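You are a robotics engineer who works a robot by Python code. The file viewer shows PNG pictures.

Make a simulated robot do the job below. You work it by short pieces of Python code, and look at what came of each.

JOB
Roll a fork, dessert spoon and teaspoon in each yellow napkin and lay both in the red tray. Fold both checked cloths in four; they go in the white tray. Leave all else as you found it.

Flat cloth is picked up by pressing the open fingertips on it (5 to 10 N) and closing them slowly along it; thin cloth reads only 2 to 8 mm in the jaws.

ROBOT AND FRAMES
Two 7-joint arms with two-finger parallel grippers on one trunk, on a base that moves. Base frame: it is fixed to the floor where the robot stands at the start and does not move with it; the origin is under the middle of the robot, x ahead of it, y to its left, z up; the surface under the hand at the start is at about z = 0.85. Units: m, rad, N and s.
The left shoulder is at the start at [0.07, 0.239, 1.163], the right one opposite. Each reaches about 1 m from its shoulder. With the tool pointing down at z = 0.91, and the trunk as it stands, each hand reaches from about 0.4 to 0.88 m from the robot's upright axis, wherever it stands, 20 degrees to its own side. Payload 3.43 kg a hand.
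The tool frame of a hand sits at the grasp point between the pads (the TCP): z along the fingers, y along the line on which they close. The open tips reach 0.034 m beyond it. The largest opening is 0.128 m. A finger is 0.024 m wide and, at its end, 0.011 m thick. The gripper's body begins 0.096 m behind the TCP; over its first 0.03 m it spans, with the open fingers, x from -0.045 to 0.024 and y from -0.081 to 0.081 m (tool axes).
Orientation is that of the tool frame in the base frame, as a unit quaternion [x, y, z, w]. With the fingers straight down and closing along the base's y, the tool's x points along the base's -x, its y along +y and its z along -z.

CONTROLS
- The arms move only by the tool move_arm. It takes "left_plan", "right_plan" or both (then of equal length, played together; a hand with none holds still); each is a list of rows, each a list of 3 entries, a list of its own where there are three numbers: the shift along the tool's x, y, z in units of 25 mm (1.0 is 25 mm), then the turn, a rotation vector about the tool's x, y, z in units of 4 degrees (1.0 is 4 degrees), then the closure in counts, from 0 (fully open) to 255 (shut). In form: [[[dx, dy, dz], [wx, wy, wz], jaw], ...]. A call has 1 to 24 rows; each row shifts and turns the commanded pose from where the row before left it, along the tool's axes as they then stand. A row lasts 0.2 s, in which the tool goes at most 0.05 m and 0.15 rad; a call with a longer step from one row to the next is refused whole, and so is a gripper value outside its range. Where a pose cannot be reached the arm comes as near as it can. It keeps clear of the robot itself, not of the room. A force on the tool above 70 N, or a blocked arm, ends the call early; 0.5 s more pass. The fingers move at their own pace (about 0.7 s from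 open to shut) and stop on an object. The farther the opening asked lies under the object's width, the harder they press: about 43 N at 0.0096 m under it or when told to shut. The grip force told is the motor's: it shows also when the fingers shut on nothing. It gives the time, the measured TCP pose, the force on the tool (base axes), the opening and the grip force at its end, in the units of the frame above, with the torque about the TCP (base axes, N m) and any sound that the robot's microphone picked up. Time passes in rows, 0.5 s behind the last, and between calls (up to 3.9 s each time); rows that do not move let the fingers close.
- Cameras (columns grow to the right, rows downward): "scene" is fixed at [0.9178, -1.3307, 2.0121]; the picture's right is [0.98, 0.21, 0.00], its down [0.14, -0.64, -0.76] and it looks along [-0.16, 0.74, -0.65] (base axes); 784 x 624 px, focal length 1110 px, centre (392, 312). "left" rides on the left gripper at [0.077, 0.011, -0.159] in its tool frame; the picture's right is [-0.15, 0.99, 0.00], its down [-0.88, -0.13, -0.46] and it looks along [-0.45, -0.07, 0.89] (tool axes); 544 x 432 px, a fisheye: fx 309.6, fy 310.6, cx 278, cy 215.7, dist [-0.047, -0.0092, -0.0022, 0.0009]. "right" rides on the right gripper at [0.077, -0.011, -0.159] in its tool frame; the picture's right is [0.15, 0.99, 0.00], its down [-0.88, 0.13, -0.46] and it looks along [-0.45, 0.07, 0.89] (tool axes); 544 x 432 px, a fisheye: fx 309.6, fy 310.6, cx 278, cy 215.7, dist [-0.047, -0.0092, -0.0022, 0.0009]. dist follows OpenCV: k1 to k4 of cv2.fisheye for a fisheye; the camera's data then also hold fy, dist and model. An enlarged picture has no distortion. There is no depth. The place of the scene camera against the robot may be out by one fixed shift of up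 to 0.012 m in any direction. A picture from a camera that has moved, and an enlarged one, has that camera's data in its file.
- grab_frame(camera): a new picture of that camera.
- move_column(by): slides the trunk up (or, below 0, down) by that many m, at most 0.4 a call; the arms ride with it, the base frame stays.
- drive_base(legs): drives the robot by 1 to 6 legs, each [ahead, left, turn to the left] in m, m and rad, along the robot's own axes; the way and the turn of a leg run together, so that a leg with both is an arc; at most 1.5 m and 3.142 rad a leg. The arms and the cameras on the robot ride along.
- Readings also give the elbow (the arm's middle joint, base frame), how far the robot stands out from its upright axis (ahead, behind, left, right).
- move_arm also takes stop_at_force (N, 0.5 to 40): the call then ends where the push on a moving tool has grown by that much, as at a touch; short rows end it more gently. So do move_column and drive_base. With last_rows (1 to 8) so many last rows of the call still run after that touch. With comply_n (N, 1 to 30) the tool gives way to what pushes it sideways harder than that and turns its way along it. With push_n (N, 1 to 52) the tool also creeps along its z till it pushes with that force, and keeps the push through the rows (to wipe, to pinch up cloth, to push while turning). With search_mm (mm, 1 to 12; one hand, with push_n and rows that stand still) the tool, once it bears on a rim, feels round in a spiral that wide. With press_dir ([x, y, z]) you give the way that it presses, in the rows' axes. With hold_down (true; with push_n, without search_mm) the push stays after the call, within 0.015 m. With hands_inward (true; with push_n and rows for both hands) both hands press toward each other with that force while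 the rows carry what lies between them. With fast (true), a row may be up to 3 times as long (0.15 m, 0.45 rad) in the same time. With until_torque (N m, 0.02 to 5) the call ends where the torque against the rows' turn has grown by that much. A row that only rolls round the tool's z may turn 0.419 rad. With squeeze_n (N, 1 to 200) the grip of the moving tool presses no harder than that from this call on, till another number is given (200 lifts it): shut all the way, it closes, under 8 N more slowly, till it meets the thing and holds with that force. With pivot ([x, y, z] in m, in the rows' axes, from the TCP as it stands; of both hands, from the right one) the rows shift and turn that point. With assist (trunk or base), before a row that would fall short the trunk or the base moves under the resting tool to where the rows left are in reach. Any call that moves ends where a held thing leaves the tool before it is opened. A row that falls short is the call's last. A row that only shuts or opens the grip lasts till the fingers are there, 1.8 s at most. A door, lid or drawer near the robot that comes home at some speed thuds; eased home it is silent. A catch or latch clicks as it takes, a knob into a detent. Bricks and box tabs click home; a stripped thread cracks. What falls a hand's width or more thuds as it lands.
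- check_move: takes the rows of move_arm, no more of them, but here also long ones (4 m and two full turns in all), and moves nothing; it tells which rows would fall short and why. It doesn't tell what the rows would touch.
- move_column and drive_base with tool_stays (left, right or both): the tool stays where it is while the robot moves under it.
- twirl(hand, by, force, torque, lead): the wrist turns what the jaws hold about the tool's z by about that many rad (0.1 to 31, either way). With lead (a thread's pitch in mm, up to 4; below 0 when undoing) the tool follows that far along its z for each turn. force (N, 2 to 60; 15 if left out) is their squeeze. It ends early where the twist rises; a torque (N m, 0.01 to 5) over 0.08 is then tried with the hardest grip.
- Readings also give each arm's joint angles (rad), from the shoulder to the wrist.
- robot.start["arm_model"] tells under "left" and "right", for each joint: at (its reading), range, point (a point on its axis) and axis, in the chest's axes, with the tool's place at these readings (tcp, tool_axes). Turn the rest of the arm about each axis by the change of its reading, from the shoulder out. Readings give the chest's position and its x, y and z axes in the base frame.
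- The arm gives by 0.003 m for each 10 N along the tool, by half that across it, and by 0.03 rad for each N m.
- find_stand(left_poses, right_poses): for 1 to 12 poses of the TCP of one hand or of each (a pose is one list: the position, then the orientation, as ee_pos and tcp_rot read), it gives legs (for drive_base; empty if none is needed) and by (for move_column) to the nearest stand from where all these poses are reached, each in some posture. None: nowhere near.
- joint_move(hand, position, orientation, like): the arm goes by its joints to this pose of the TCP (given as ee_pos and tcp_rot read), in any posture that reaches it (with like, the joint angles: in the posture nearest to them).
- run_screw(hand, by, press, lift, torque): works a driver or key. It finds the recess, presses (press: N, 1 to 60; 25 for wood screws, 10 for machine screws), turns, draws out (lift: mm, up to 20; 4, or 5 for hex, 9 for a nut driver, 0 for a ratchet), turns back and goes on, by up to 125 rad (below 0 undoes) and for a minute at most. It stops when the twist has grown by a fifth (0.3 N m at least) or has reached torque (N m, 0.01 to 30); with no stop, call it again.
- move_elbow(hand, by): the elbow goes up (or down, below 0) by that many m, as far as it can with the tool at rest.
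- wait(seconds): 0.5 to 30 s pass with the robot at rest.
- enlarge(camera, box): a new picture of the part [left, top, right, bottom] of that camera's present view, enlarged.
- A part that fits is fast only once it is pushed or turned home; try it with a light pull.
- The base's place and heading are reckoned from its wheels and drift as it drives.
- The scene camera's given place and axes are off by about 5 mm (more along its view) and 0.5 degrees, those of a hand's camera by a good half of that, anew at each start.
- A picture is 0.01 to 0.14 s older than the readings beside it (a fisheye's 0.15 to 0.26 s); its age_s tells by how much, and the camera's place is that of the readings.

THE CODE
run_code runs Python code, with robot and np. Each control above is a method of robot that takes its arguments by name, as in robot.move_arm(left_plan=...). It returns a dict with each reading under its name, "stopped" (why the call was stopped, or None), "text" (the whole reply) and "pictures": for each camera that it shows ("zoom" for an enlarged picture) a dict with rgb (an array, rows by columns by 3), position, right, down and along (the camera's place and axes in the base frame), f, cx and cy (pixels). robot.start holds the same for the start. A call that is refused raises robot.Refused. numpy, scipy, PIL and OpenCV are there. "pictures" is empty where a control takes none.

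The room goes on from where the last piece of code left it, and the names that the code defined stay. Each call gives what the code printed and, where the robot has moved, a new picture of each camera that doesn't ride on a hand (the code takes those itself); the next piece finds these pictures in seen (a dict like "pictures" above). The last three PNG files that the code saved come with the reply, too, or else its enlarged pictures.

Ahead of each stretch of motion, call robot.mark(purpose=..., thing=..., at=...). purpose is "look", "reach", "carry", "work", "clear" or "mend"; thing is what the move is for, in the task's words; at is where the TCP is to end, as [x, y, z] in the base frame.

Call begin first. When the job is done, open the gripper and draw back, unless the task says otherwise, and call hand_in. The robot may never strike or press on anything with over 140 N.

Request:
begin()

```text
The code runs in /workdir/runs/start0.
t: 0.0
left_ee_pos: [0.475, 0.218, 1.0722]
left_tcp_rot: [-0.001, 1.0, 0.0, -0.001]
left_wrist_force: [0.0, 0.0, 0.0]
left_moment: [0.0, 0.0, 0.0]
left_finger_gap: 0.128
left_finger_force: 0.1
left_joint angles: [1.855, 0.836, -1.482, 2.157, -1.248, 1.71, -1.787]
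left_elbow: [0.368, 0.535, 1.253]
right_ee_pos: [0.5804, -0.2841, 1.0794]
right_tcp_rot: [0.0, 1.0, 0.0, -0.001]
right_wrist_force: [0.0, 0.0, 0.0]
right_moment: [0.0, 0.0, 0.0]
right_finger_gap: 0.128
right_finger_force: 0.1
right_joint angles: [1.906, 0.848, -1.625, 1.803, -1.311, 1.71, -2.175]
right_elbow: [0.361, -0.539, 1.263]
trunk travel left (down, up): [-0.643, 0.297]
robot x, y, heading: [-0.0027, 0.0025, -0.002]
stands out: [0.64, 0.3, 0.61, 0.61]
chest position: [0.0046, -0.0002, 1.1629]
chest axes: [[1.0, 0.0, -0.0039], [0.0, 1.0, 0.0001], [0.0039, -0.0001, 1.0]]
at 0 s; pictures: scene
```

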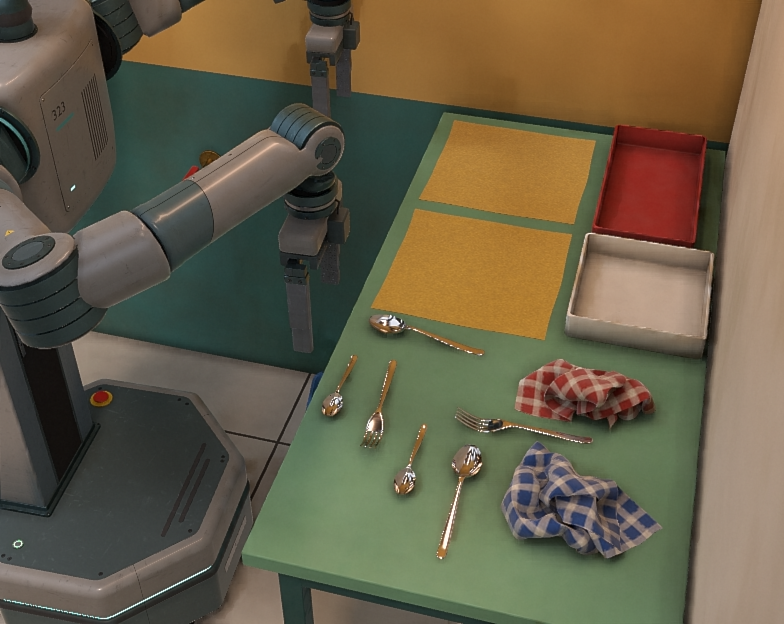

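```python
import numpy as np, cv2, json
from PIL import Image
print(robot.start.keys())
for k,v in robot.start.items():
    if k not in('pictures',): print(k, v)
p=robot.start['pictures']['scene']
print({k:v for k,v in p.items() if k!='rgb'})
def save(p,name):
    Image.fromarray(np.asarray(p['rgb']).astype(np.uint8)).save(name)
r=robot.grab_frame(camera='left'); pl=r['pictures']['left']; save(pl,'l.png'); print({k:v for k,v in pl.items() if k!='rgb'})
r=robot.grab_frame(camera='right'); pr=r['pictures']['right']; save(pr,'r.png')
r=robot.enlarge(camera='scene',box=[300,300,720,600]); z=r['pictures']['zoom']; save(z,'z.png'); print({k:v for k,v in z.items() if k!='rgb'}, z['rgb'].shape)
```

```text
dict_keys(['stopped', 'text', 't', 'left_ee_pos', 'left_tcp_rot', 'left_wrist_force', 'left_moment', 'left_finger_gap', 'left_finger_force', 'left_joint angles', 'left_elbow', 'right_ee_pos', 'right_tcp_rot', 'right_wrist_force', 'right_moment', 'right_finger_gap', 'right_finger_force', 'right_joint angles', 'right_elbow', 'trunk travel left (down, up)', 'robot x, y, heading', 'stands out', 'chest position', 'chest axes', 'pictures', 'arm_model'])
stopped None
text t: 0.0
left_ee_pos: [0.475, 0.218, 1.0722]
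left_tcp_rot: [-0.001, 1.0, 0.0, -0.001]
left_wrist_force: [0.0, 0.0, 0.0]
left_moment: [0.0, 0.0, 0.0]
left_finger_gap: 0.128
left_finger_force: 0.1
left_joint angles: [1.855, 0.836, -1.482, 2.157, -1.248, 1.71, -1.787]
left_elbow: [0.368, 0.535, 1.253]
right_ee_pos: [0.5804, -0.2841, 1.0794]
right_tcp_rot: [0.0, 1.0, 0.0, -0.001]
right_wrist_force: [0.0, 0.0, 0.0]
right_moment: [0.0, 0.0, 0.0]
right_finger_gap: 0.128
right_finger_force: 0.1
right_joint angles: [1.906, 0.848, -1.625, 1.803, -1.311, 1.71, -2.175]
right_elbow: [0.361, -0.539, 1.263]
trunk travel left (down, up): [-0.643, 0.297]
robot x, y, heading: [-0.0027, 0.0025, -0.002]
stands out: [0.64, 0.3, 0.61, 0.61]
chest position: [0.0046, -0.0002, 1.1629]
chest axes: [[1.0, 0.0, -0.0039], [0.0, 1.0, 0.0001], [0.0039, -0.0001, 1.0]]
t 0.0
left_ee_pos [0.475, 0.218, 1.0722]
left_tcp_rot [-0.001, 1.0, 0.0, -0.001]
left_wrist_force [0.0, 0.0, 0.0]
left_moment [0.0, 0.0, 0.0]
left_finger_gap 0.128
left_finger_force 0.1
left_joint angles [1.855, 0.836, -1.482, 2.157, -1.248, 1.71, -1.787]
left_elbow [0.368, 0.535, 1.253]
right_ee_pos [0.5804, -0.2841, 1.0794]
right_tcp_rot [0.0, 1.0, 0.0, -0.001]
right_wrist_force [0.0, 0.0, 0.0]
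right_moment [0.0, 0.0, 0.0]
right_finger_gap 0.128
right_finger_force 0.1
right_joint angles [1.906, 0.848, -1.625, 1.803, -1.311, 1.71, -2.175]
right_elbow [0.361, -0.539, 1.263]
trunk travel left (down, up) [-0.643, 0.297]
robot x, y, heading [-0.0027, 0.0025, -0.002]
stands out [0.64, 0.3, 0.61, 0.61]
chest position [0.0046, -0.0002, 1.1629]
chest axes [[1.0, 0.0, -0.0039], [0.0, 1.0, 0.0001], [0.0039, -0.0001, 1.0]]
arm_model {'left': {'at': [1.85459, 0.83566, -1.48248, 2.15705, -1.24721, 1.71007, -1.78792], 'range': [[-1.15192, 2.96706], [-0.40143, 2.56563], [-2.56563, 2.56563], [0.03491, 2.51327], [-2.86234, 2.86234], [-2.00713, 2.00713], [-3.00197, 3.00197]], 'point': [[0.0654, 0.1635, 0.0006], [0.0654, 0.2396, 0.0006], [0.1481, 0.3349, 0.025], [0.3632, 0.5356, 0.0917], [0.4161, 0.4396, 0.1172], [0.4649, 0.2183, 0.1493], [0.4653, 0.2183, 0.0943]], 'axis': [[0.0, -1.0, 0.0001], [-0.2838, 0.0001, 0.9589], [-0.6431, -0.7418, -0.1902], [0.3454, -0.0593, -0.9366], [-0.2136, 0.9668, -0.14], [0.9762, 0.2167, 0.0068], [-0.0069, -0.0003, 1.0]], 'slides': [False, False, False, False, False, False, False], 'tcp': [0.4666, 0.2183, -0.0867], 'tool_axes': [[-1.0, -0.0013, -0.0069], [-0.0013, 1.0, 0.0003], [0.0069, 0.0003, -1.0]]}, 'right': {'at': [1.9059, 0.84858, -1.62543, 1.80293, -1.31074, 1.70972, -2.1752], 'range': [[-1.15192, 2.96706], [-0.40143, 2.56563], [-2.56563, 2.56563], [0.03491, 2.51327], [-2.86234, 2.86234], [-2.00713, 2.00713], [-3.00197, 3.00197]], 'point': [[0.0654, -0.1631, 0.0006], [0.0654, -0.2393, 0.0007], [0.1456, -0.3357, 0.0289], [0.3562, -0.5392, 0.1013], [0.4419, -0.4702, 0.125], [0.5705, -0.2837, 0.1575], [0.5709, -0.2837, 0.1025]], 'axis': [[0.0, -1.0, 0.0001], [0.3325, -0.0001, -0.9431], [0.6235, -0.7503, 0.2199], [-0.2934, 0.0362, 0.9553], [0.5618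, 0.815, 0.1416], [-0.8229, 0.5682, -0.005], [0.006, -0.0002, -1.0]], 'slides': [False, False, False, False, False, False, False], 'tcp': [0.5719, -0.2837, -0.0785], 'tool_axes': [[-1.0, -0.0002, -0.006], [-0.0002, 1.0, -0.0002], [0.006, -0.0002, -1.0]]}}
{'position': array([ 0.9178, -1.3307,  2.0121]), 'right': array([0.9776, 0.2103, 0.    ]), 'down': array([ 0.137 , -0.6367, -0.7588]), 'along': array([-0.1596,  0.7419, -0.6513]), 'f': 1109.9, 'cx': 392.0, 'cy': 312.0, 'age_s': 0.094}
{'position': array([0.3994, 0.2294, 1.2309]), 'right': array([1.442e-01, 9.895e-01, 1.000e-04]), 'down': array([ 0.8818, -0.1286,  0.4539]), 'along': array([ 0.4492, -0.0653, -0.891 ]), 'f': 309.6, 'cx': 278.0, 'cy': 215.7, 'fy': 310.6, 'dist': array([-0.047 , -0.0092, -0.0022,  0.0009]), 'model': 'fisheye', 'age_s': 0.171}
{'position': array([ 0.9178, -1.3307,  2.0121]), 'right': array([0.9776, 0.2103, 0.    ]), 'down': array([ 0.137 , -0.6367, -0.7588]), 'along': array([-0.1596,  0.7419, -0.6513]), 'f': 2071.7, 'cx': 171.7, 'cy': 54.4, 'age_s': 0.094} (624, 784, 3)
at 0 s; pictures: l.png, r.png, z.png
```

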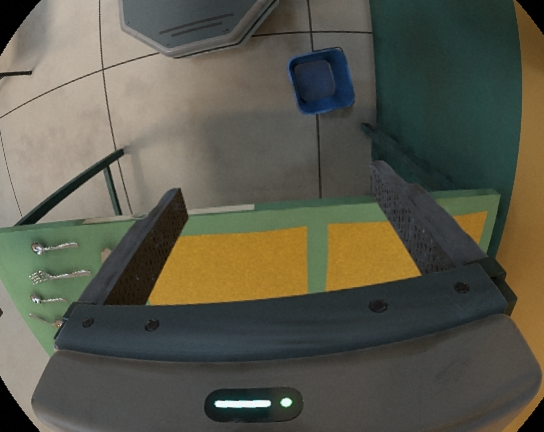

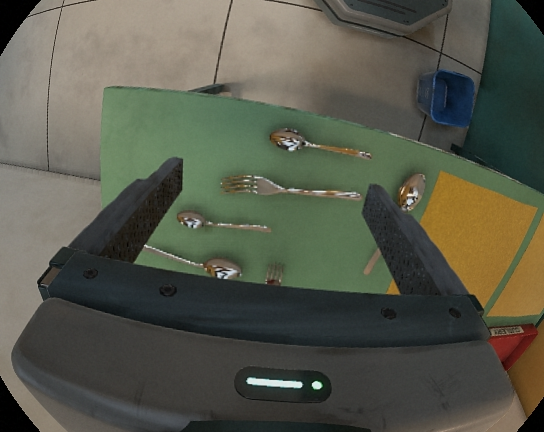

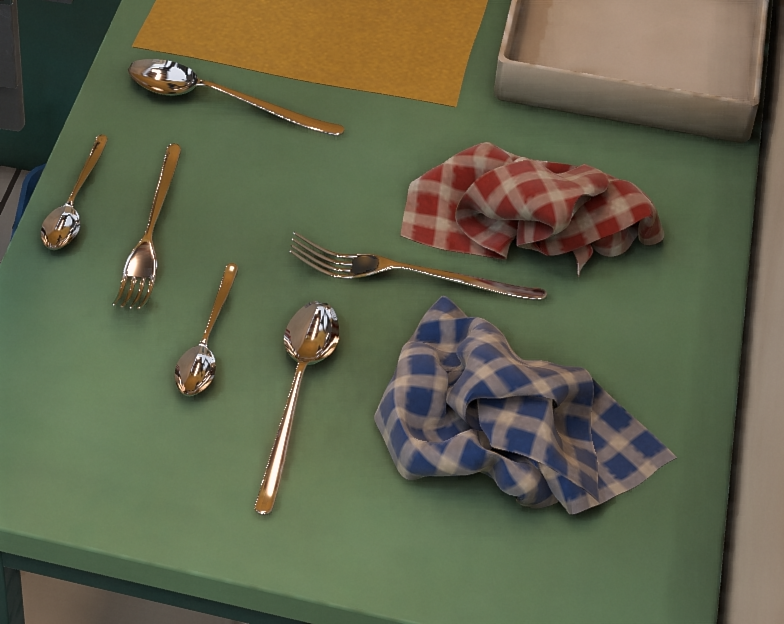

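```python
from scipy.spatial.transform import Rotation as Rot
def proj(p,P):
    P=np.asarray(P,float); d=P-np.asarray(p['position'])
    x=d@np.asarray(p['right']); y=d@np.asarray(p['down']); z=d@np.asarray(p['along'])
    if p.get('model')=='fisheye':
        r=np.hypot(x,y); th=np.arctan2(r,z); k=p['dist']
        td=th*(1+k[0]*th**2+k[1]*th**4+k[2]*th**6+k[3]*th**8)
        s=td/np.maximum(r,1e-9)
        return np.stack([p['cx']+p['f']*x*s,p['cy']+p['fy']*y*s],-1)
    return np.stack([p['cx']+p['f']*x/z,p['cy']+p['f']*y/z],-1)
def ray(p,uv):
    u,v=uv
    if p.get('model')=='fisheye':
        a=(u-p['cx'])/p['f']; b=(v-p['cy'])/p['fy']; td=np.hypot(a,b); th=td; k=p['dist']
        for _ in range(30): th=td/(1+k[0]*th**2+k[1]*th**4+k[2]*th**6+k[3]*th**8)
        s=np.sin(th)/max(td,1e-9); d=np.array([a*s,b*s,np.cos(th)])
    else:
        d=np.array([(u-p['cx'])/p['f'],(v-p['cy'])/p['f'],1])
    D=d[0]*np.asarray(p['right'])+d[1]*np.asarray(p['down'])+d[2]*np.asarray(p['along'])
    return np.asarray(p['position'],float),D/np.linalg.norm(D)
def hit(p,uv,z=0.85):
    o,d=ray(p,uv); return o+d*(z-o[2])/d[2]
def tri(obs):
    A=np.zeros((3,3)); b=np.zeros(3); rs=[ray(p,uv) for p,uv in obs]
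    for o,d in rs:
        M=np.eye(3)-np.outer(d,d); A+=M; b+=M@o
    X=np.linalg.solve(A,b)
    return X,[np.linalg.norm(np.cross(X-o,d)) for o,d in rs]
def ortho(p,x0,x1,y0,y1,z=0.85,res=0.001,grid=0.05,name=None):
    # picture: right = +x, up = +y
    xs=np.arange(x0,x1,res); ys=np.arange(y1,y0,-res)
    X,Y=np.meshgrid(xs,ys); P=np.stack([X,Y,np.full_like(X,z)],-1)
    uv=proj(p,P).astype(np.float32)
    im=cv2.remap(np.asarray(p['rgb']).astype(np.uint8),uv[...,0],uv[...,1],cv2.INTER_CUBIC)
    raw=im.copy()
    if grid:
        ov=im.copy()
        for gx in np.arange(np.ceil(x0/grid-1e-6)*grid,x1,grid):
            c=int(round((gx-x0)/res)); cv2.line(ov,(c,0),(c,im.shape[0]),(255,255,255),1)
        for gy in np.arange(np.ceil(y0/grid-1e-6)*grid,y1,grid):
            c=int(round((y1-gy)/res)); cv2.line(ov,(0,c),(im.shape[1],c),(255,255,255),1)
        im=cv2.addWeighted(im,0.75,ov,0.25,0)
        for gx in np.arange(np.ceil(x0/grid-1e-6)*grid,x1,grid):
            c=int(round((gx-x0)/res)); cv2.putText(im,'%.2f'%gx,(c-14,12),0,0.38,(0,255,255),1)
        for gy in np.arange(np.ceil(y0/grid-1e-6)*grid,y1,grid):
            c=int(round((y1-gy)/res)); cv2.putText(im,'%.2f'%gy,(0,c+4),0,0.38,(0,255,255),1)
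    if name: Image.fromarray(im).save(name)
    return raw
S0=robot.start['pictures']['scene']
ortho(S0,0.4,1.2,-0.75,0.7,res=0.00125,name='o.png')
r=robot.enlarge(camera='scene',box=[350,90,740,380]); z2=r['pictures']['zoom']; save(z2,'z.png')
ortho(pr,0.4,1.0,-0.75,0.3,res=0.00125,name='o2.png')
```

```text
at 0 s; pictures: o.png, z.png, o2.png
```

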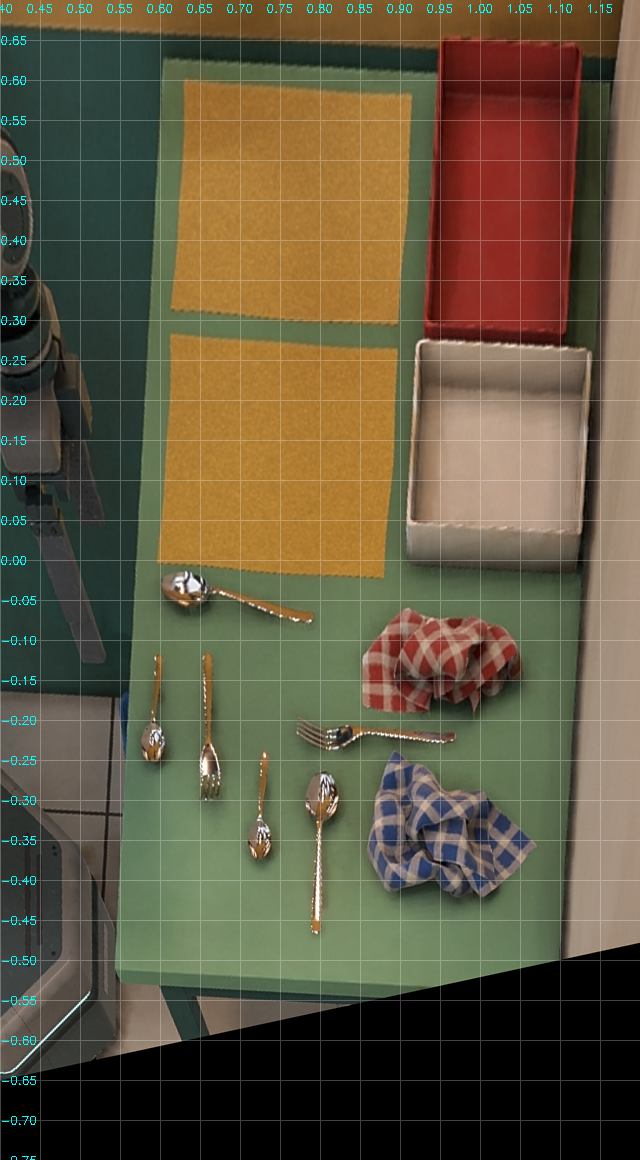

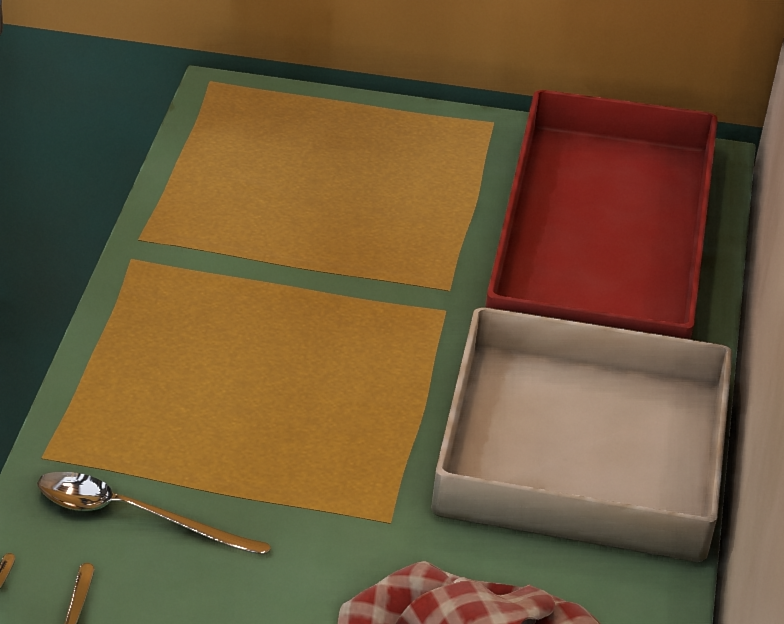

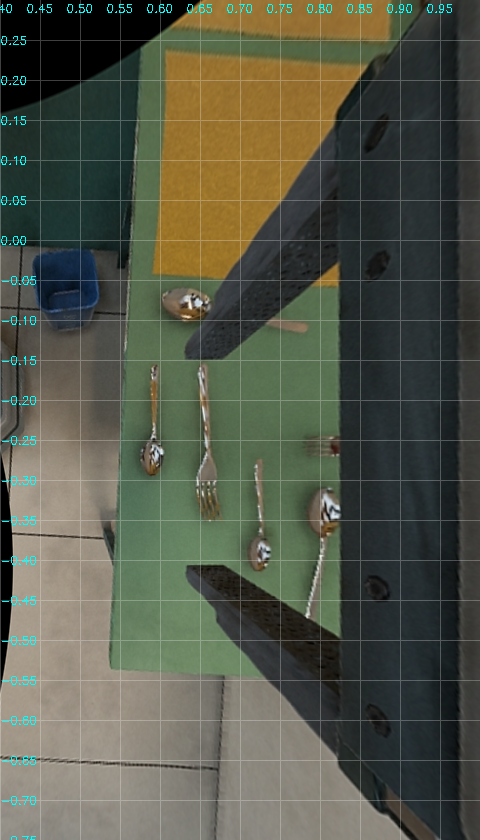

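```python
r=robot.enlarge(camera='left',box=[0,190,140,340]); zl=r['pictures']['zoom']; save(zl,'zl.png')
r=robot.enlarge(camera='left',box=[130,170,520,330]); zl2=r['pictures']['zoom']; save(zl2,'zl2.png')
r=robot.enlarge(camera='right',box=[380,150,544,350]); zr=r['pictures']['zoom']; save(zr,'zr.png')
for q in (zl,zl2,zr): print({k:v for k,v in q.items() if k!='rgb'}, q['rgb'].shape)
```

```text
{'position': array([0.3994, 0.2294, 1.2309]), 'right': array([1.442e-01, 9.895e-01, 1.000e-04]), 'down': array([ 0.8818, -0.1286,  0.4539]), 'along': array([ 0.4492, -0.0653, -0.891 ]), 'f': 489.4, 'cx': 781.0, 'cy': 129.0, 'age_s': 0.171} (544, 544, 3)
{'position': array([0.3994, 0.2294, 1.2309]), 'right': array([1.442e-01, 9.895e-01, 1.000e-04]), 'down': array([ 0.8818, -0.1286,  0.4539]), 'along': array([ 0.4492, -0.0653, -0.891 ]), 'f': 317.7, 'cx': 177.7, 'cy': 217.5, 'age_s': 0.171} (544, 544, 3)
{'position': array([ 0.5044, -0.2954,  1.238 ]), 'right': array([-1.474e-01,  9.891e-01,  4.000e-04]), 'down': array([0.8817, 0.1312, 0.4532]), 'along': array([ 0.4482,  0.0672, -0.8914]), 'f': 484.6, 'cx': -167.6, 'cy': 170.3, 'age_s': 0.232} (544, 544, 3)
at 0 s; pictures: zl.png, zl2.png, zr.png
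```

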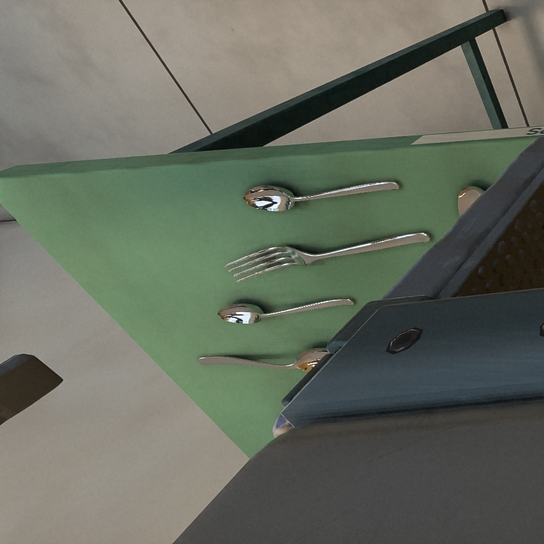

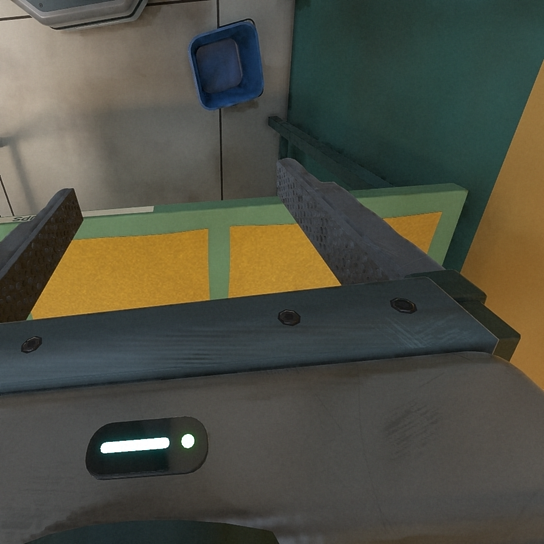

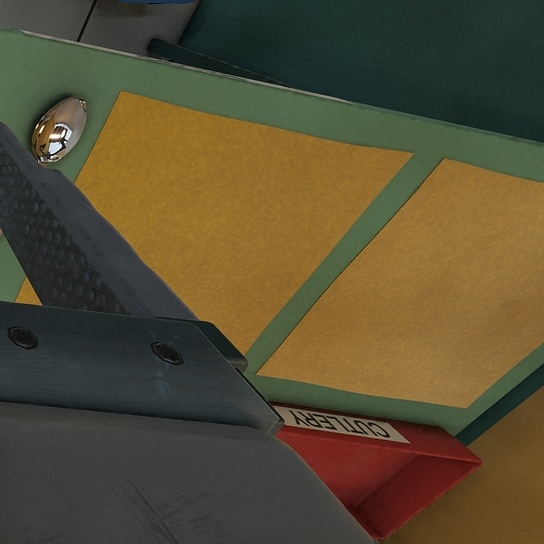

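```python
A={'n1a':[(zl2,(208,229.5)),(zr,(413,153)),(z2,(131,259.5))],
   'n2a':[(zl2,(230.5,226.5)),(zr,(444,158)),(z2,(138.5,240))],
   'n2b':[(zl2,(442,211.5)),None,(z2,(210,82))],
   'n1b':[None,(zr,(121,91.5)),(z2,(41.5,458.5))],
   'n2c':[None,(zr,(256,375)),(z2,(450,290))],
   'n2d':[None,(zr,(466,408)),(z2,(494,123))],
   'tsp':[(zl,(400,186)),(pr,(372,156)),(z,(103,136))],
   'fork':[(zl,(431,236)),(pr,(362,198)),(z,(175,144))],
   'tsp2':[(zl,(355,302)),(pr,(271,230)),(z,(232,265))],
   'tcorner':[(zl,(0,177)),(pr,(104,88)),(S0,(243,556))]}
for k,o in A.items():
    if o[0] and o[1]: print(k,'hands',*[np.round(a,4) for a in tri(o[:2])])
    print(k,'all',*[np.round(a,4) for a in tri([q for q in o if q])])
    print('   z=.85',[np.round(hit(*q),3) for q in o if q])
r=robot.enlarge(camera='left',box=[40,195,280,235]); save(r['pictures']['zoom'],'zl.png')
```

```text
n1a hands [0.6104 0.2391 0.8518] [0.0038 0.0038]
n1a all [0.6122 0.2428 0.8604] [0.0038 0.0124 0.0156]
   z=.85 [array([0.616, 0.24 , 0.85 ]), array([0.607, 0.238, 0.85 ]), array([0.614, 0.281, 0.85 ])]
n2a hands [0.6106 0.2698 0.8516] [0.0036 0.0036]
n2a all [0.6127 0.2735 0.86  ] [0.0044 0.0122 0.016 ]
   z=.85 [array([0.615, 0.271, 0.85 ]), array([0.608, 0.269, 0.85 ]), array([0.615, 0.312, 0.85 ])]
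n2b all [0.6326 0.5486 0.868 ] [0.0112 0.0112]
   z=.85 [array([0.633, 0.551, 0.85 ]), array([0.632, 0.598, 0.85 ])]
n1b all [ 0.5966 -0.0397  0.8678] [0.0125 0.0125]
   z=.85 [array([ 0.592, -0.04 ,  0.85 ]), array([ 0.597, -0.004,  0.85 ])]
n2c all [0.8979 0.2734 0.85  ] [0.0123 0.0123]
   z=.85 [array([0.888, 0.252, 0.85 ]), array([0.898, 0.295, 0.85 ])]
n2d all [0.9177 0.5714 0.8429] [0.0109 0.0109]
   z=.85 [array([0.904, 0.531, 0.85 ]), array([0.915, 0.58 , 0.85 ])]
tsp hands [ 0.5947 -0.1545  0.8523] [0.003 0.003]
tsp all [ 0.5964 -0.1478  0.862 ] [0.0033 0.012  0.0137]
   z=.85 [array([ 0.599, -0.157,  0.85 ]), array([ 0.592, -0.155,  0.85 ]), array([ 0.599, -0.12 ,  0.85 ])]
fork hands [ 0.6554 -0.1536  0.852 ] [0.0016 0.0016]
fork all [ 0.6559 -0.1466  0.8622] [0.0046 0.0114 0.0144]
   z=.85 [array([ 0.659, -0.156,  0.85 ]), array([ 0.655, -0.153,  0.85 ]), array([ 0.659, -0.117,  0.85 ])]
tsp2 hands [ 0.7249 -0.2724  0.8529] [0.0025 0.0025]
tsp2 all [ 0.7252 -0.2652  0.8616] [0.0035 0.0106 0.0131]
   z=.85 [array([ 0.731, -0.277,  0.85 ]), array([ 0.724, -0.273,  0.85 ]), array([ 0.731, -0.241,  0.85 ])]
tcorner hands [ 0.5408 -0.5431  0.8363] [0.001 0.001]
tcorner all [ 0.5415 -0.5236  0.8526] [0.0068 0.009  0.0089]
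   z=.85 [array([ 0.537, -0.516,  0.85 ]), array([ 0.539, -0.535,  0.85 ]), array([ 0.547, -0.516,  0.85 ])]
at 0 s; pictures: zl.png
```

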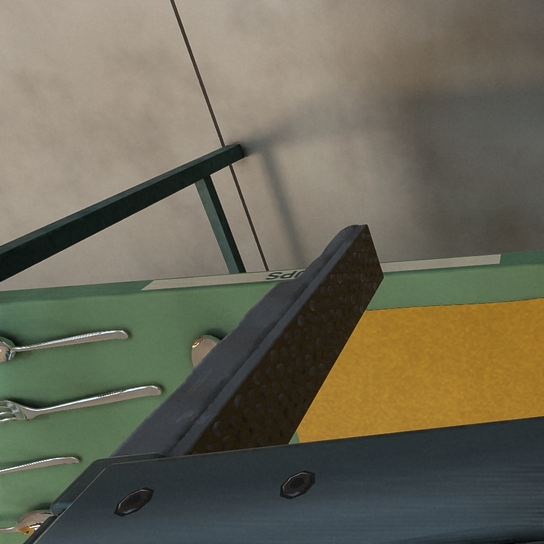

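```python
from scipy.optimize import least_squares
def corr(p,c,frame=None):
    # c: 3 shift + 3 rotvec, in the camera's own axes
    q=dict(p); M=np.stack([p['right'],p['down'],p['along']],1).astype(float)
    U,_,Vt=np.linalg.svd(M); M=U@Vt
    M2=M@Rot.from_rotvec(c[3:6]).as_matrix()
    q['position']=np.asarray(p['position'])+M@c[:3]; q['right'],q['down'],q['along']=M2.T
    return q
keys=['n1a','n2a','n2b','n1b','n2c','n2d','tsp','fork','tsp2']
zz={'tsp':0.853,'fork':0.853,'tsp2':0.853}
def res(v):
    cs=[v[0:6],v[6:12],v[12:18]]; out=[]
    for i,k in enumerate(keys):
        P=np.array([v[18+2*i],v[19+2*i],zz.get(k,0.851)])
        for j,o in enumerate(A[k]):
            if o:
                pp=corr(o[0],cs[j]); out+=list((proj(pp,P)-np.array(o[1]))/1.2)
    out+=list(v[0:3]/0.002)+list(v[3:6]/0.004)+list(v[6:9]/0.002)+list(v[9:12]/0.004)+list(v[12:15]/0.009)+list(v[15:18]/0.008)
    return np.array(out)
v0=np.zeros(18+2*len(keys))
for i,k in enumerate(keys):
    o=[q for q in A[k] if q][0]; v0[18+2*i:20+2*i]=hit(*o)[:2]
s=least_squares(res,v0); v=s.x
print(np.round(v[:18].reshape(3,6),4)); print(np.round(s.fun,1))
CAL={'left':v[0:6],'right':v[6:12],'scene':v[12:18]}
for i,k in enumerate(keys): print(k,np.round(v[18+2*i:20+2*i],4))
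def cam(name):
    return corr(robot.grab_frame(camera=name)['pictures'][name],CAL[name])
def zoom(name,box):
    return corr(robot.enlarge(camera=name,box=[int(b) for b in box])['pictures']['zoom'],CAL[name])
S=corr(S0,CAL['scene']); PL=corr(pl,CAL['left']); PR=corr(pr,CAL['right'])
ortho(S,0.5,1.2,-0.6,0.65,res=0.00125,name='o.png')
print('wall foot',[np.round(hit(PL,u,0),3) for u in [(371,10),(375,100),(376,150)]],[np.round(hit(PR,u,0),3) for u in [(489,20),(476,110)]])
print('bin',[np.round(hit(PL,u,0.0),3) for u in [(300,62),(331,60),(334,97),(304,101)]])
print('base',[np.round(hit(PL,u,0.2),3) for u in [(122,28),(170,57),(240,45),(279,5)]])
print('legs',np.round(hit(PL,(365,127),0),3),np.round(hit(PL,(122,152),0),3))
```

```text
[[-0.0006 -0.0015  0.0003  0.0025 -0.0015 -0.0024]
 [ 0.0007  0.0018  0.0002 -0.0008 -0.0011  0.002 ]
 [-0.0083  0.0084 -0.0043 -0.0072 -0.0019  0.0019]]
[-0.2 -0.7  0.1  0.3  0.1  0.1 -0.1 -0.3  0.1  0.4 -0.1  0.1 -0.1 -0.1
  0.1 -0.1  0.1 -0.4  0.3  0.1  0.2 -0.4  0.3  0.2 -0.3 -0.1 -0.  -0.4
 -0.2  0.  -0.1  0.9 -0.4 -0.3  0.4  0.6  0.6 -0.4 -0.3  0.6 -0.1 -0.2
 -0.4  0.4 -0.  -0.3 -0.3 -0.7  0.1  0.6 -0.4 -0.6  0.4  0.9  0.1 -0.2
 -0.3  0.5 -0.9  0.9 -0.5 -0.9 -0.2  0.2]
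n1a [0.6105 0.2389]
n2a [0.611  0.2695]
n2b [0.6284 0.5476]
n1b [ 0.5938 -0.0396]
n2c [0.8905 0.2519]
n2d [0.9072 0.5308]
tsp [ 0.5955 -0.1545]
fork [ 0.655  -0.1528]
tsp2 [ 0.7254 -0.273 ]
wall foot [array([0.16 , 0.635, 0.   ]), array([0.55 , 0.602, 0.   ]), array([0.765, 0.592, 0.   ])] [array([-0.05 ,  0.643,  0.   ]), array([0.446, 0.637, 0.   ])]
bin [array([0.369, 0.316, 0.   ]), array([0.373, 0.438, 0.   ]), array([0.526, 0.432, 0.   ]), array([0.529, 0.311, 0.   ])]
base [array([ 0.094, -0.292,  0.2  ]), array([ 0.269, -0.124,  0.2  ]), array([0.285, 0.119, 0.2  ]), array([0.163, 0.264, 0.2  ])]
legs [0.661 0.55  0.   ] [ 0.596 -0.515  0.   ]
at 0 s; pictures: o.png
```

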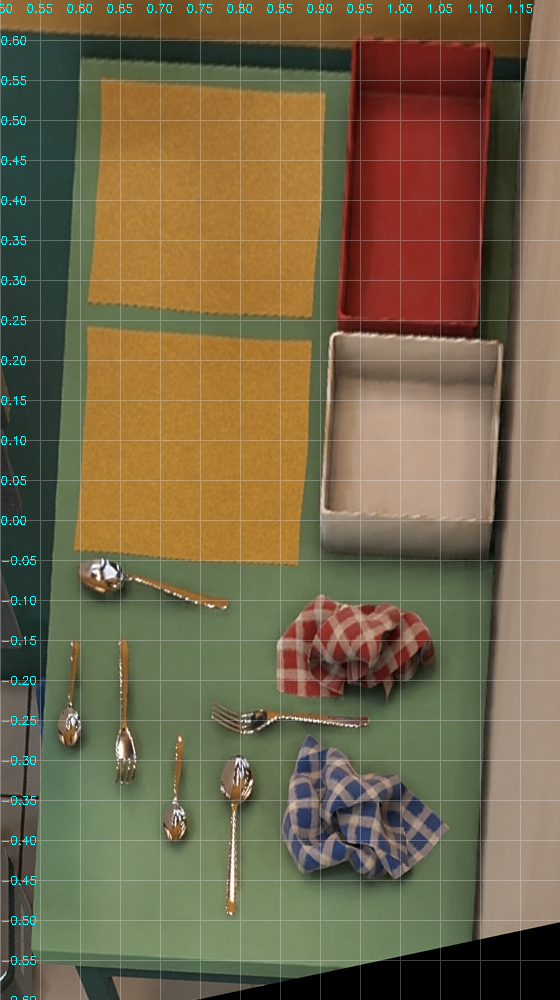

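```python
zc=zoom('scene',[305,300,605,570]); ortho(zc,0.55,1.0,-0.52,-0.02,z=0.856,res=0.0005,name='o.png')
zred=zoom('scene',[505,330,665,457]); save(zred,'zred.png')
zblu=zoom('scene',[495,430,670,569]); save(zblu,'zblu.png')
```

```text
at 0 s; pictures: o.png, zred.png, zblu.png
```

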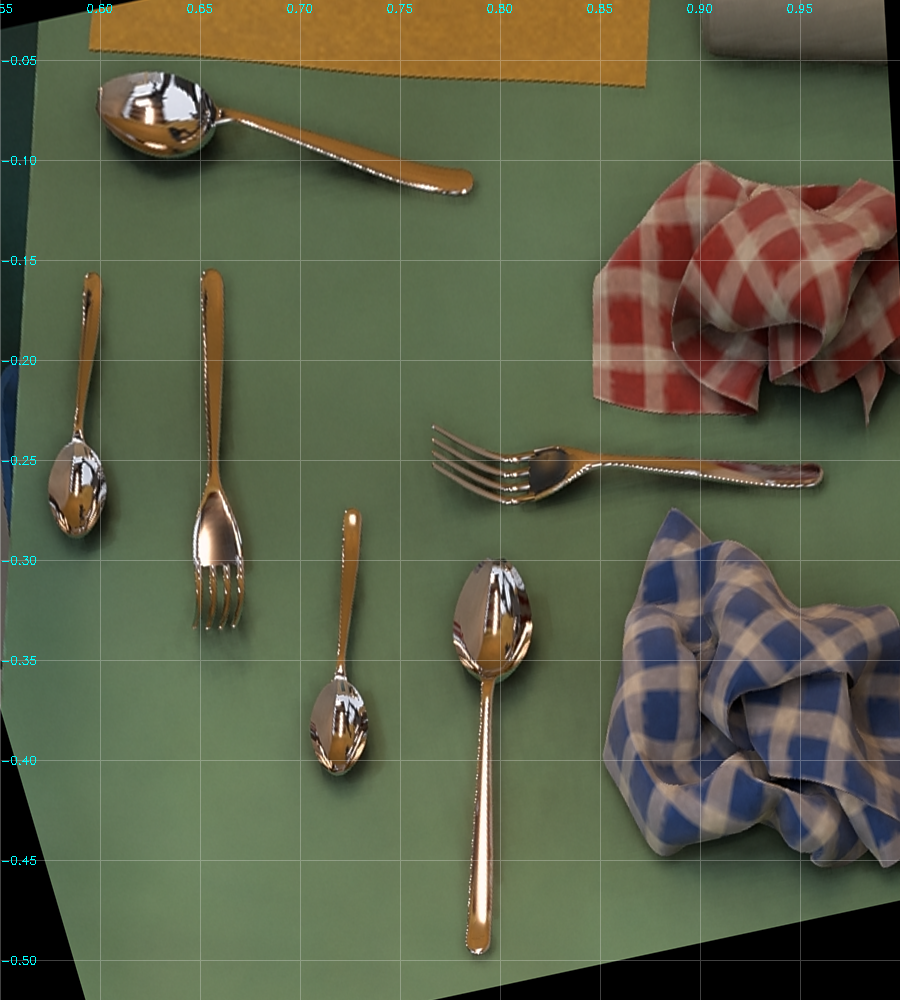

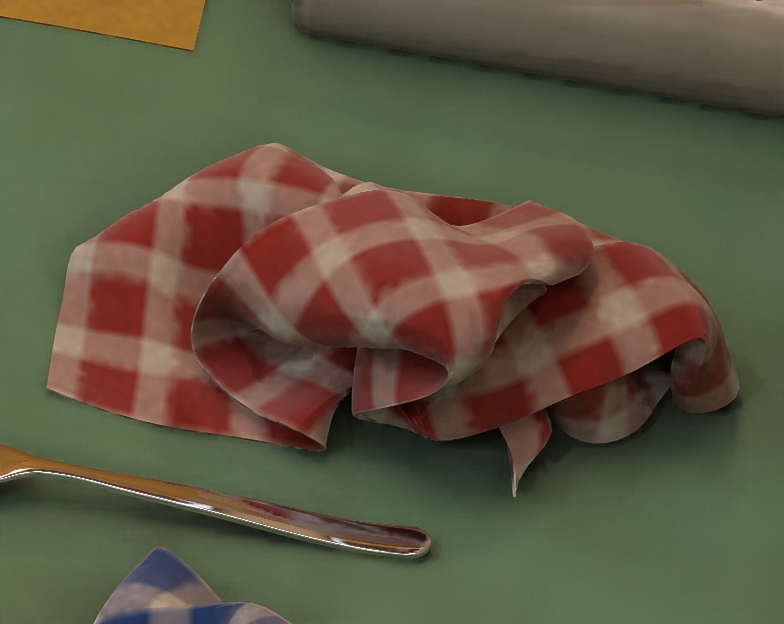

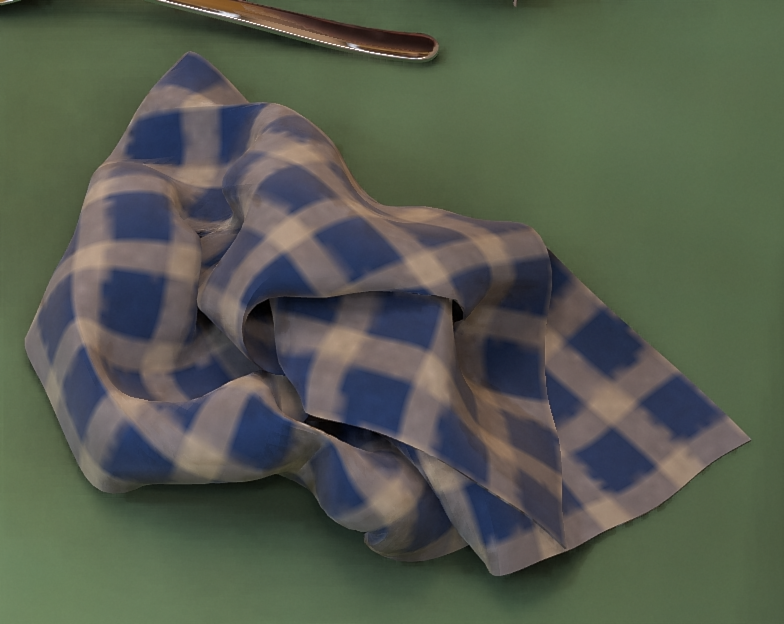

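```python
from scipy.interpolate import PchipInterpolator
ST=dict(robot.start); YAW={'left':180.,'right':180.}; JAW={'left':0.128,'right':0.128}
def upd(r):
    for k,v in r.items():
        if k not in('pictures',): ST[k]=v
    return r
def Rof(yaw,pitch=0,roll=0):
    # yaw: azimuth of the camera side; pitch>0: fingers point toward +x; roll>0: fingers point toward +y
    R0=np.array([[1,0,0],[0,-1,0],[0,0,-1.]])
    return (Rot.from_euler('y',-pitch,degrees=True)*Rot.from_euler('x',roll,degrees=True)*Rot.from_euler('z',yaw,degrees=True)).as_matrix()@R0
def cur(h):
    return np.array(ST[h+'_ee_pos'],float),Rot.from_quat(ST[h+'_tcp_rot']).as_matrix()
TIP=0.034
def state(h):
    p,R=cur(h); M=R@np.diag([1,-1,-1.]); a=Rot.from_matrix(M).as_euler('YXZ',degrees=True)
    y=a[2]+360*np.round((YAW[h]-a[2])/360)
    return np.array([*(p+TIP*R[:,2]),y,-a[0],a[1],JAW[h]])
def cnt(g): return float(np.clip(255*(1-g/0.128),0,255))
def K(x=None,y=None,z=None,yaw=None,pitch=None,roll=None,g=None): return [x,y,z,yaw,pitch,roll,g]
def pose(s):
    R=Rof(*s[3:6]); return s[:3]-TIP*R[:,2],R
def plan(keys,v=0.04,w=0.13,nmin=2):
    # keys: {hand:[K..]} ; positions are those of the point between the finger ENDS
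    A={}
    for h,ks in keys.items():
        a=[state(h)]
        for k in ks: a.append(np.array([a[-1][i] if k[i] is None else k[i] for i in range(7)],float))
        A[h]=np.array(a)
    n=len(next(iter(A.values())))
    def cost(a,b):
        pa,Ra=pose(a); pb,Rb=pose(b)
        return max(np.linalg.norm(pb-pa)/v,np.radians(np.linalg.norm(b[3:6]-a[3:6]))/w)
    t=np.cumsum([0]+[max(0.3,*[cost(A[h][i],A[h][i+1]) for h in A]) for i in range(n-1)])
    F={h:PchipInterpolator(t,A[h]) for h in A}
    u=np.linspace(0,t[-1],160); D={h:F[h](u) for h in A}
    s=np.cumsum([0]+[max(1e-4,*[cost(D[h][i],D[h][i+1]) for h in A]) for i in range(len(u)-1)])
    N=max(nmin,int(np.ceil(s[-1]+(1.0 if s[-1]>3 else 0))))
    wt=np.ones(N)
    if N>3: wt[0]=wt[-1]=0.5
    uu=np.interp(np.cumsum(wt)/wt.sum()*s[-1],s,u)
    rows={};traj={}
    for h in A:
        p,R=cur(h); rr=[]; traj[h]=F[h](uu)
        for q in traj[h]:
            p2,R2=pose(q)
            rr.append([list(map(float,R.T@(p2-p)/0.025)),list(map(float,np.degrees(Rot.from_matrix(R.T@R2).as_rotvec())/4)),round(cnt(q[6]))]); p,R=p2,R2
        rows[h]=rr
    return rows,traj
def rep(r=None):
    if r is not None and r.get('stopped'): print('STOPPED:',r['stopped'])
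    if r is not None:
        ex=[l for l in r['text'].split('\n') if not l.startswith(('left_','right_','t:','trunk travel','robot x','stands','chest'))]
        if ex: print(' | '.join(ex))
    for h in('left','right'):
        s=state(h); print(h[0],'tip',np.round(s[:3],4),'ypr',np.round(s[3:6],1),'gap',ST[h+'_finger_gap'],'gF',ST[h+'_finger_force'],'F',ST[h+'_wrist_force'],'elb',ST[h+'_elbow'],'q',np.round(ST[h+'_joint angles'],2))
def go(purpose,thing,left=None,right=None,v=0.04,w=0.13,nmin=2,hold=0,check=False,quiet=False,**kw):
    keys={h:k for h,k in(('left',left),('right',right)) if k}
    rows,traj=plan(keys,v,w,nmin)
    for h in rows: rows[h]+=[[[0,0,0],[0,0,0],rows[h][-1][2]]]*hold
    N=len(next(iter(rows.values())))
    if check:
        print(N,'rows;',robot.check_move(**{h+'_plan':rows[h][:24] for h in rows})['text'][:900]); return
    h0='right' if 'right' in keys else 'left'
    robot.mark(purpose=purpose,thing=thing,at=[float(a) for a in pose(traj[h0][-1])[0]])
    nc=int(np.ceil(N/24)); ed=np.linspace(0,N,nc+1).round().astype(int)
    for a,b in zip(ed[:-1],ed[1:]):
        r=upd(robot.move_arm(**{h+'_plan':rows[h][a:b] for h in rows},**kw))
        for h in rows:
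            q=traj[h][min(b,len(traj[h]))-1]; YAW[h]=q[3]; JAW[h]=q[6]
        if r.get('stopped'): break
    if not quiet or r.get('stopped'): rep(r)
    return r
def jaw(purpose,thing,left=None,right=None,n=1,quiet=False,**kw):
    pl={}
    for h,g in(('left',left),('right',right)):
        if g is not None:
            pl[h+'_plan']=[[[0,0,0],[0,0,0],round(cnt(x))] for x in np.linspace(JAW[h],g,n+1)[1:]]; JAW[h]=g; h0=h
    robot.mark(purpose=purpose,thing=thing,at=[float(a) for a in cur(h0)[0]])
    r=upd(robot.move_arm(**pl,**kw))
    if not quiet or r.get('stopped'): rep(r)
    return r
print(state('left'),state('right'))
robot.mark(purpose='reach',thing='dessert spoon',at=[0.725,0.068,1.072])
r=upd(robot.drive_base(legs=[[0.25,-0.15,0.0]])); rep(r); print(ST['robot x, y, heading'],ST['chest position'])
a=cam('left'); b=cam('right'); save(a,'l.png'); save(b,'r.png')
```

```text
[ 4.74932000e-01  2.17999932e-01  1.03820007e+00  1.80114591e+02
 -1.14591406e-01 -1.14591330e-04  1.28000000e-01] [ 5.80332000e-01 -2.84100000e-01  1.04540007e+00  1.80000000e+02
 -1.14591521e-01  0.00000000e+00  1.28000000e-01]
l tip [0.7197 0.0758 1.0378] ypr [ 1.806e+02 -2.000e-01  1.000e-01] gap 0.128 gF 0.0 F [-0.3, -0.5, 0.1] elb [0.609, 0.392, 1.253] q [ 1.85  0.84 -1.48  2.15 -1.25  1.71 -1.79]
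r tip [ 0.83   -0.4258  1.0446] ypr [180.5  -0.2  -0. ] gap 0.128 gF 0.1 F [0.1, -0.1, 0.9] elb [0.612, -0.682, 1.262] q [ 1.9   0.85 -1.62  1.8  -1.31  1.71 -2.18]
[0.2426, -0.147, 0.008] [0.2512, -0.1469, 1.1628]
at 3 s; pictures: scene, l.png, r.png
```

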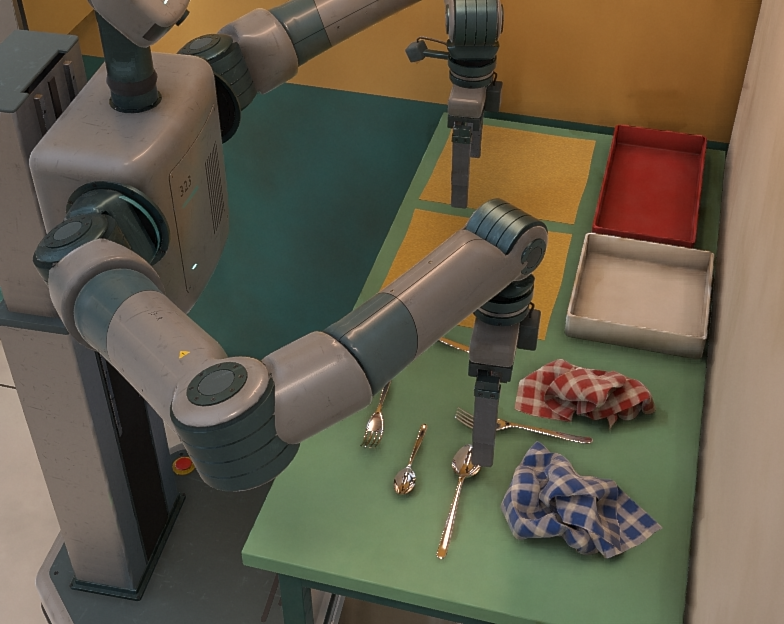

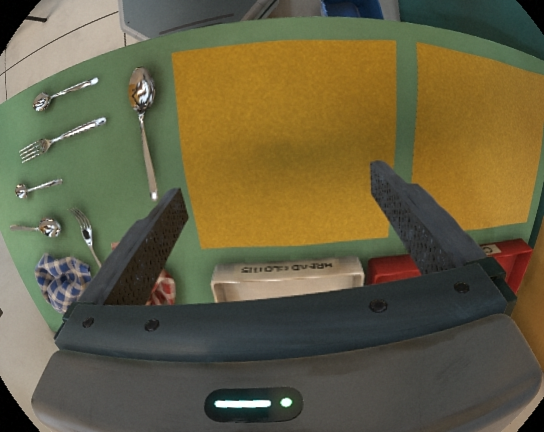

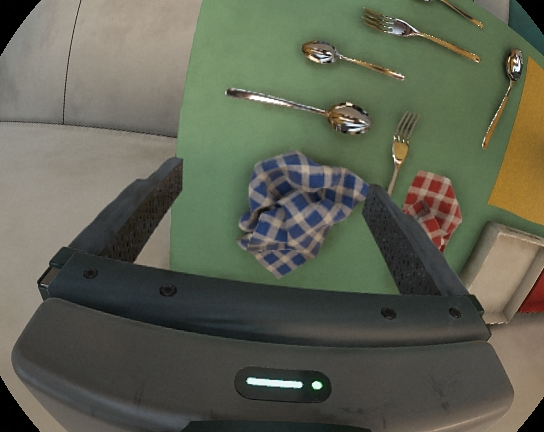

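```python
L1,R1=a,b
ortho(L1,0.55,1.0,-0.42,0.3,z=0.851,res=0.0007,name='o.png')
zr1=zoom('right',[215,0,535,200]); ortho(zr1,0.55,1.0,-0.52,-0.02,z=0.856,res=0.0005,name='o2.png')
zr2=zoom('right',[225,130,385,290]); save(zr2,'zr.png')
```

```text
at 3 s; pictures: o.png, o2.png, zr.png
```

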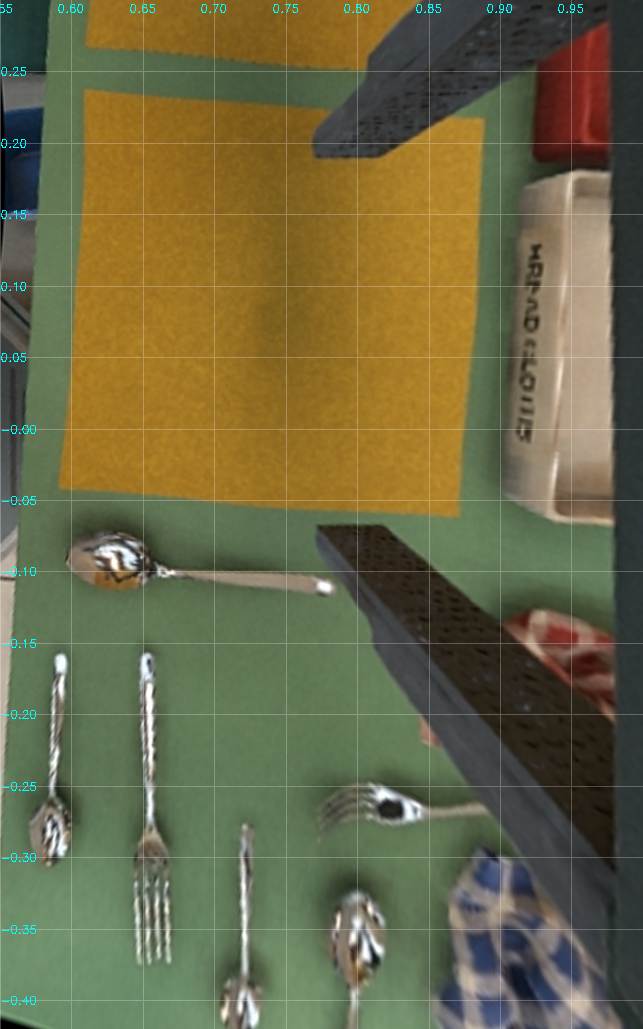

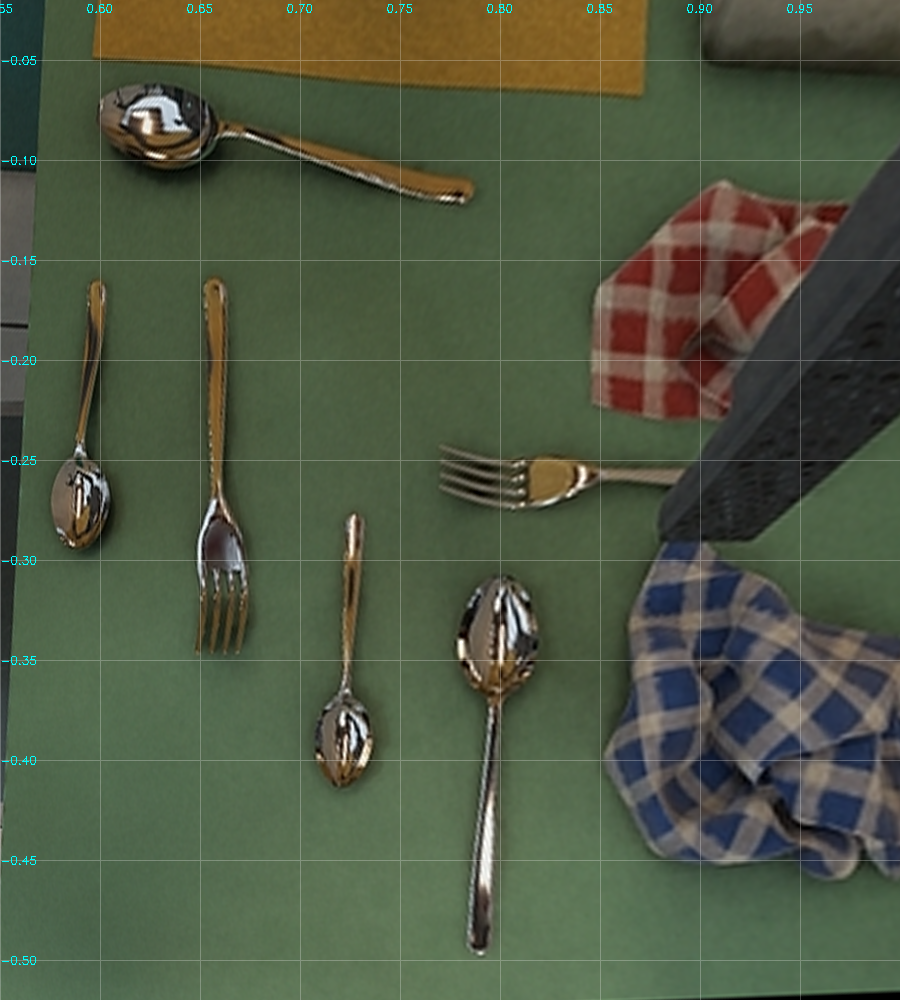

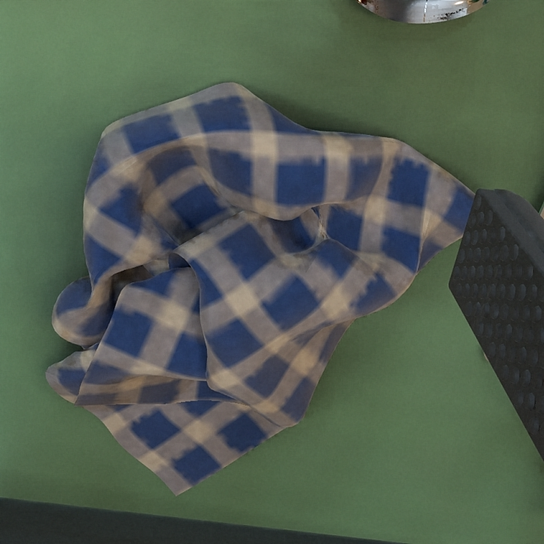

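```python
M=np.stack([S0['right'],S0['down'],S0['along']],1)
CAL['scene']=CAL['scene'].copy(); CAL['scene'][:3]+=M.T@np.array([0,-0.004,0])
go('reach','dessert spoon',left=[K(0.695,-0.075,0.96,172,0,0,0.06),K(0.69,-0.0965,0.90,170,0,0,0.04)])
a=cam('left'); save(a,'l.png')
p,R=cur('left')
for sx in(0.012,-0.012):
  for sy in(-1,1):
    print(sx,sy,np.round(proj(a,p+R@np.array([sx,sy*ST['left_finger_gap']/2,0.034])),1))
ortho(a,0.58,0.82,-0.2,0.0,z=0.865,res=0.0004,grid=0.02,name='o.png')
zl=zoom('left',[200,130,360,257]); im=zl['rgb'].copy()
for sx in(0.012,-0.012):
  for sy in(-1,1):
    u=proj(zl,p+R@np.array([sx,sy*ST['left_finger_gap']/2,0.034])); cv2.circle(im,tuple(int(x) for x in u),3,(255,0,0),1)
Image.fromarray(im).save('zl.png')
```

```text
left joints allow a turn about the tool's z of: [1.396, -4.538]
l tip [ 0.689  -0.0958  0.9015] ypr [ 1.7e+02 -1.0e-01 -1.0e-01] gap 0.04 gF 0.1 F [0.0, -0.1, 0.5] elb [0.716, 0.242, 1.192] q [ 1.65  0.42 -1.62  2.19 -1.53  1.51 -1.56]
r tip [ 0.8293 -0.4264  1.0448] ypr [ 1.805e+02 -2.000e-01  1.000e-01] gap 0.128 gF 0.0 F [0.1, 0.2, 0.6] elb [0.612, -0.683, 1.262] q [ 1.91  0.85 -1.62  1.8  -1.31  1.71 -2.18]
0.012 -1 [245.9 177.2]
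0.012 1 [306.2 168.9]
-0.012 -1 [252.4 209.7]
-0.012 1 [310.1 202.1]
at 5 s; pictures: scene, l.png, o.png, zl.png
```

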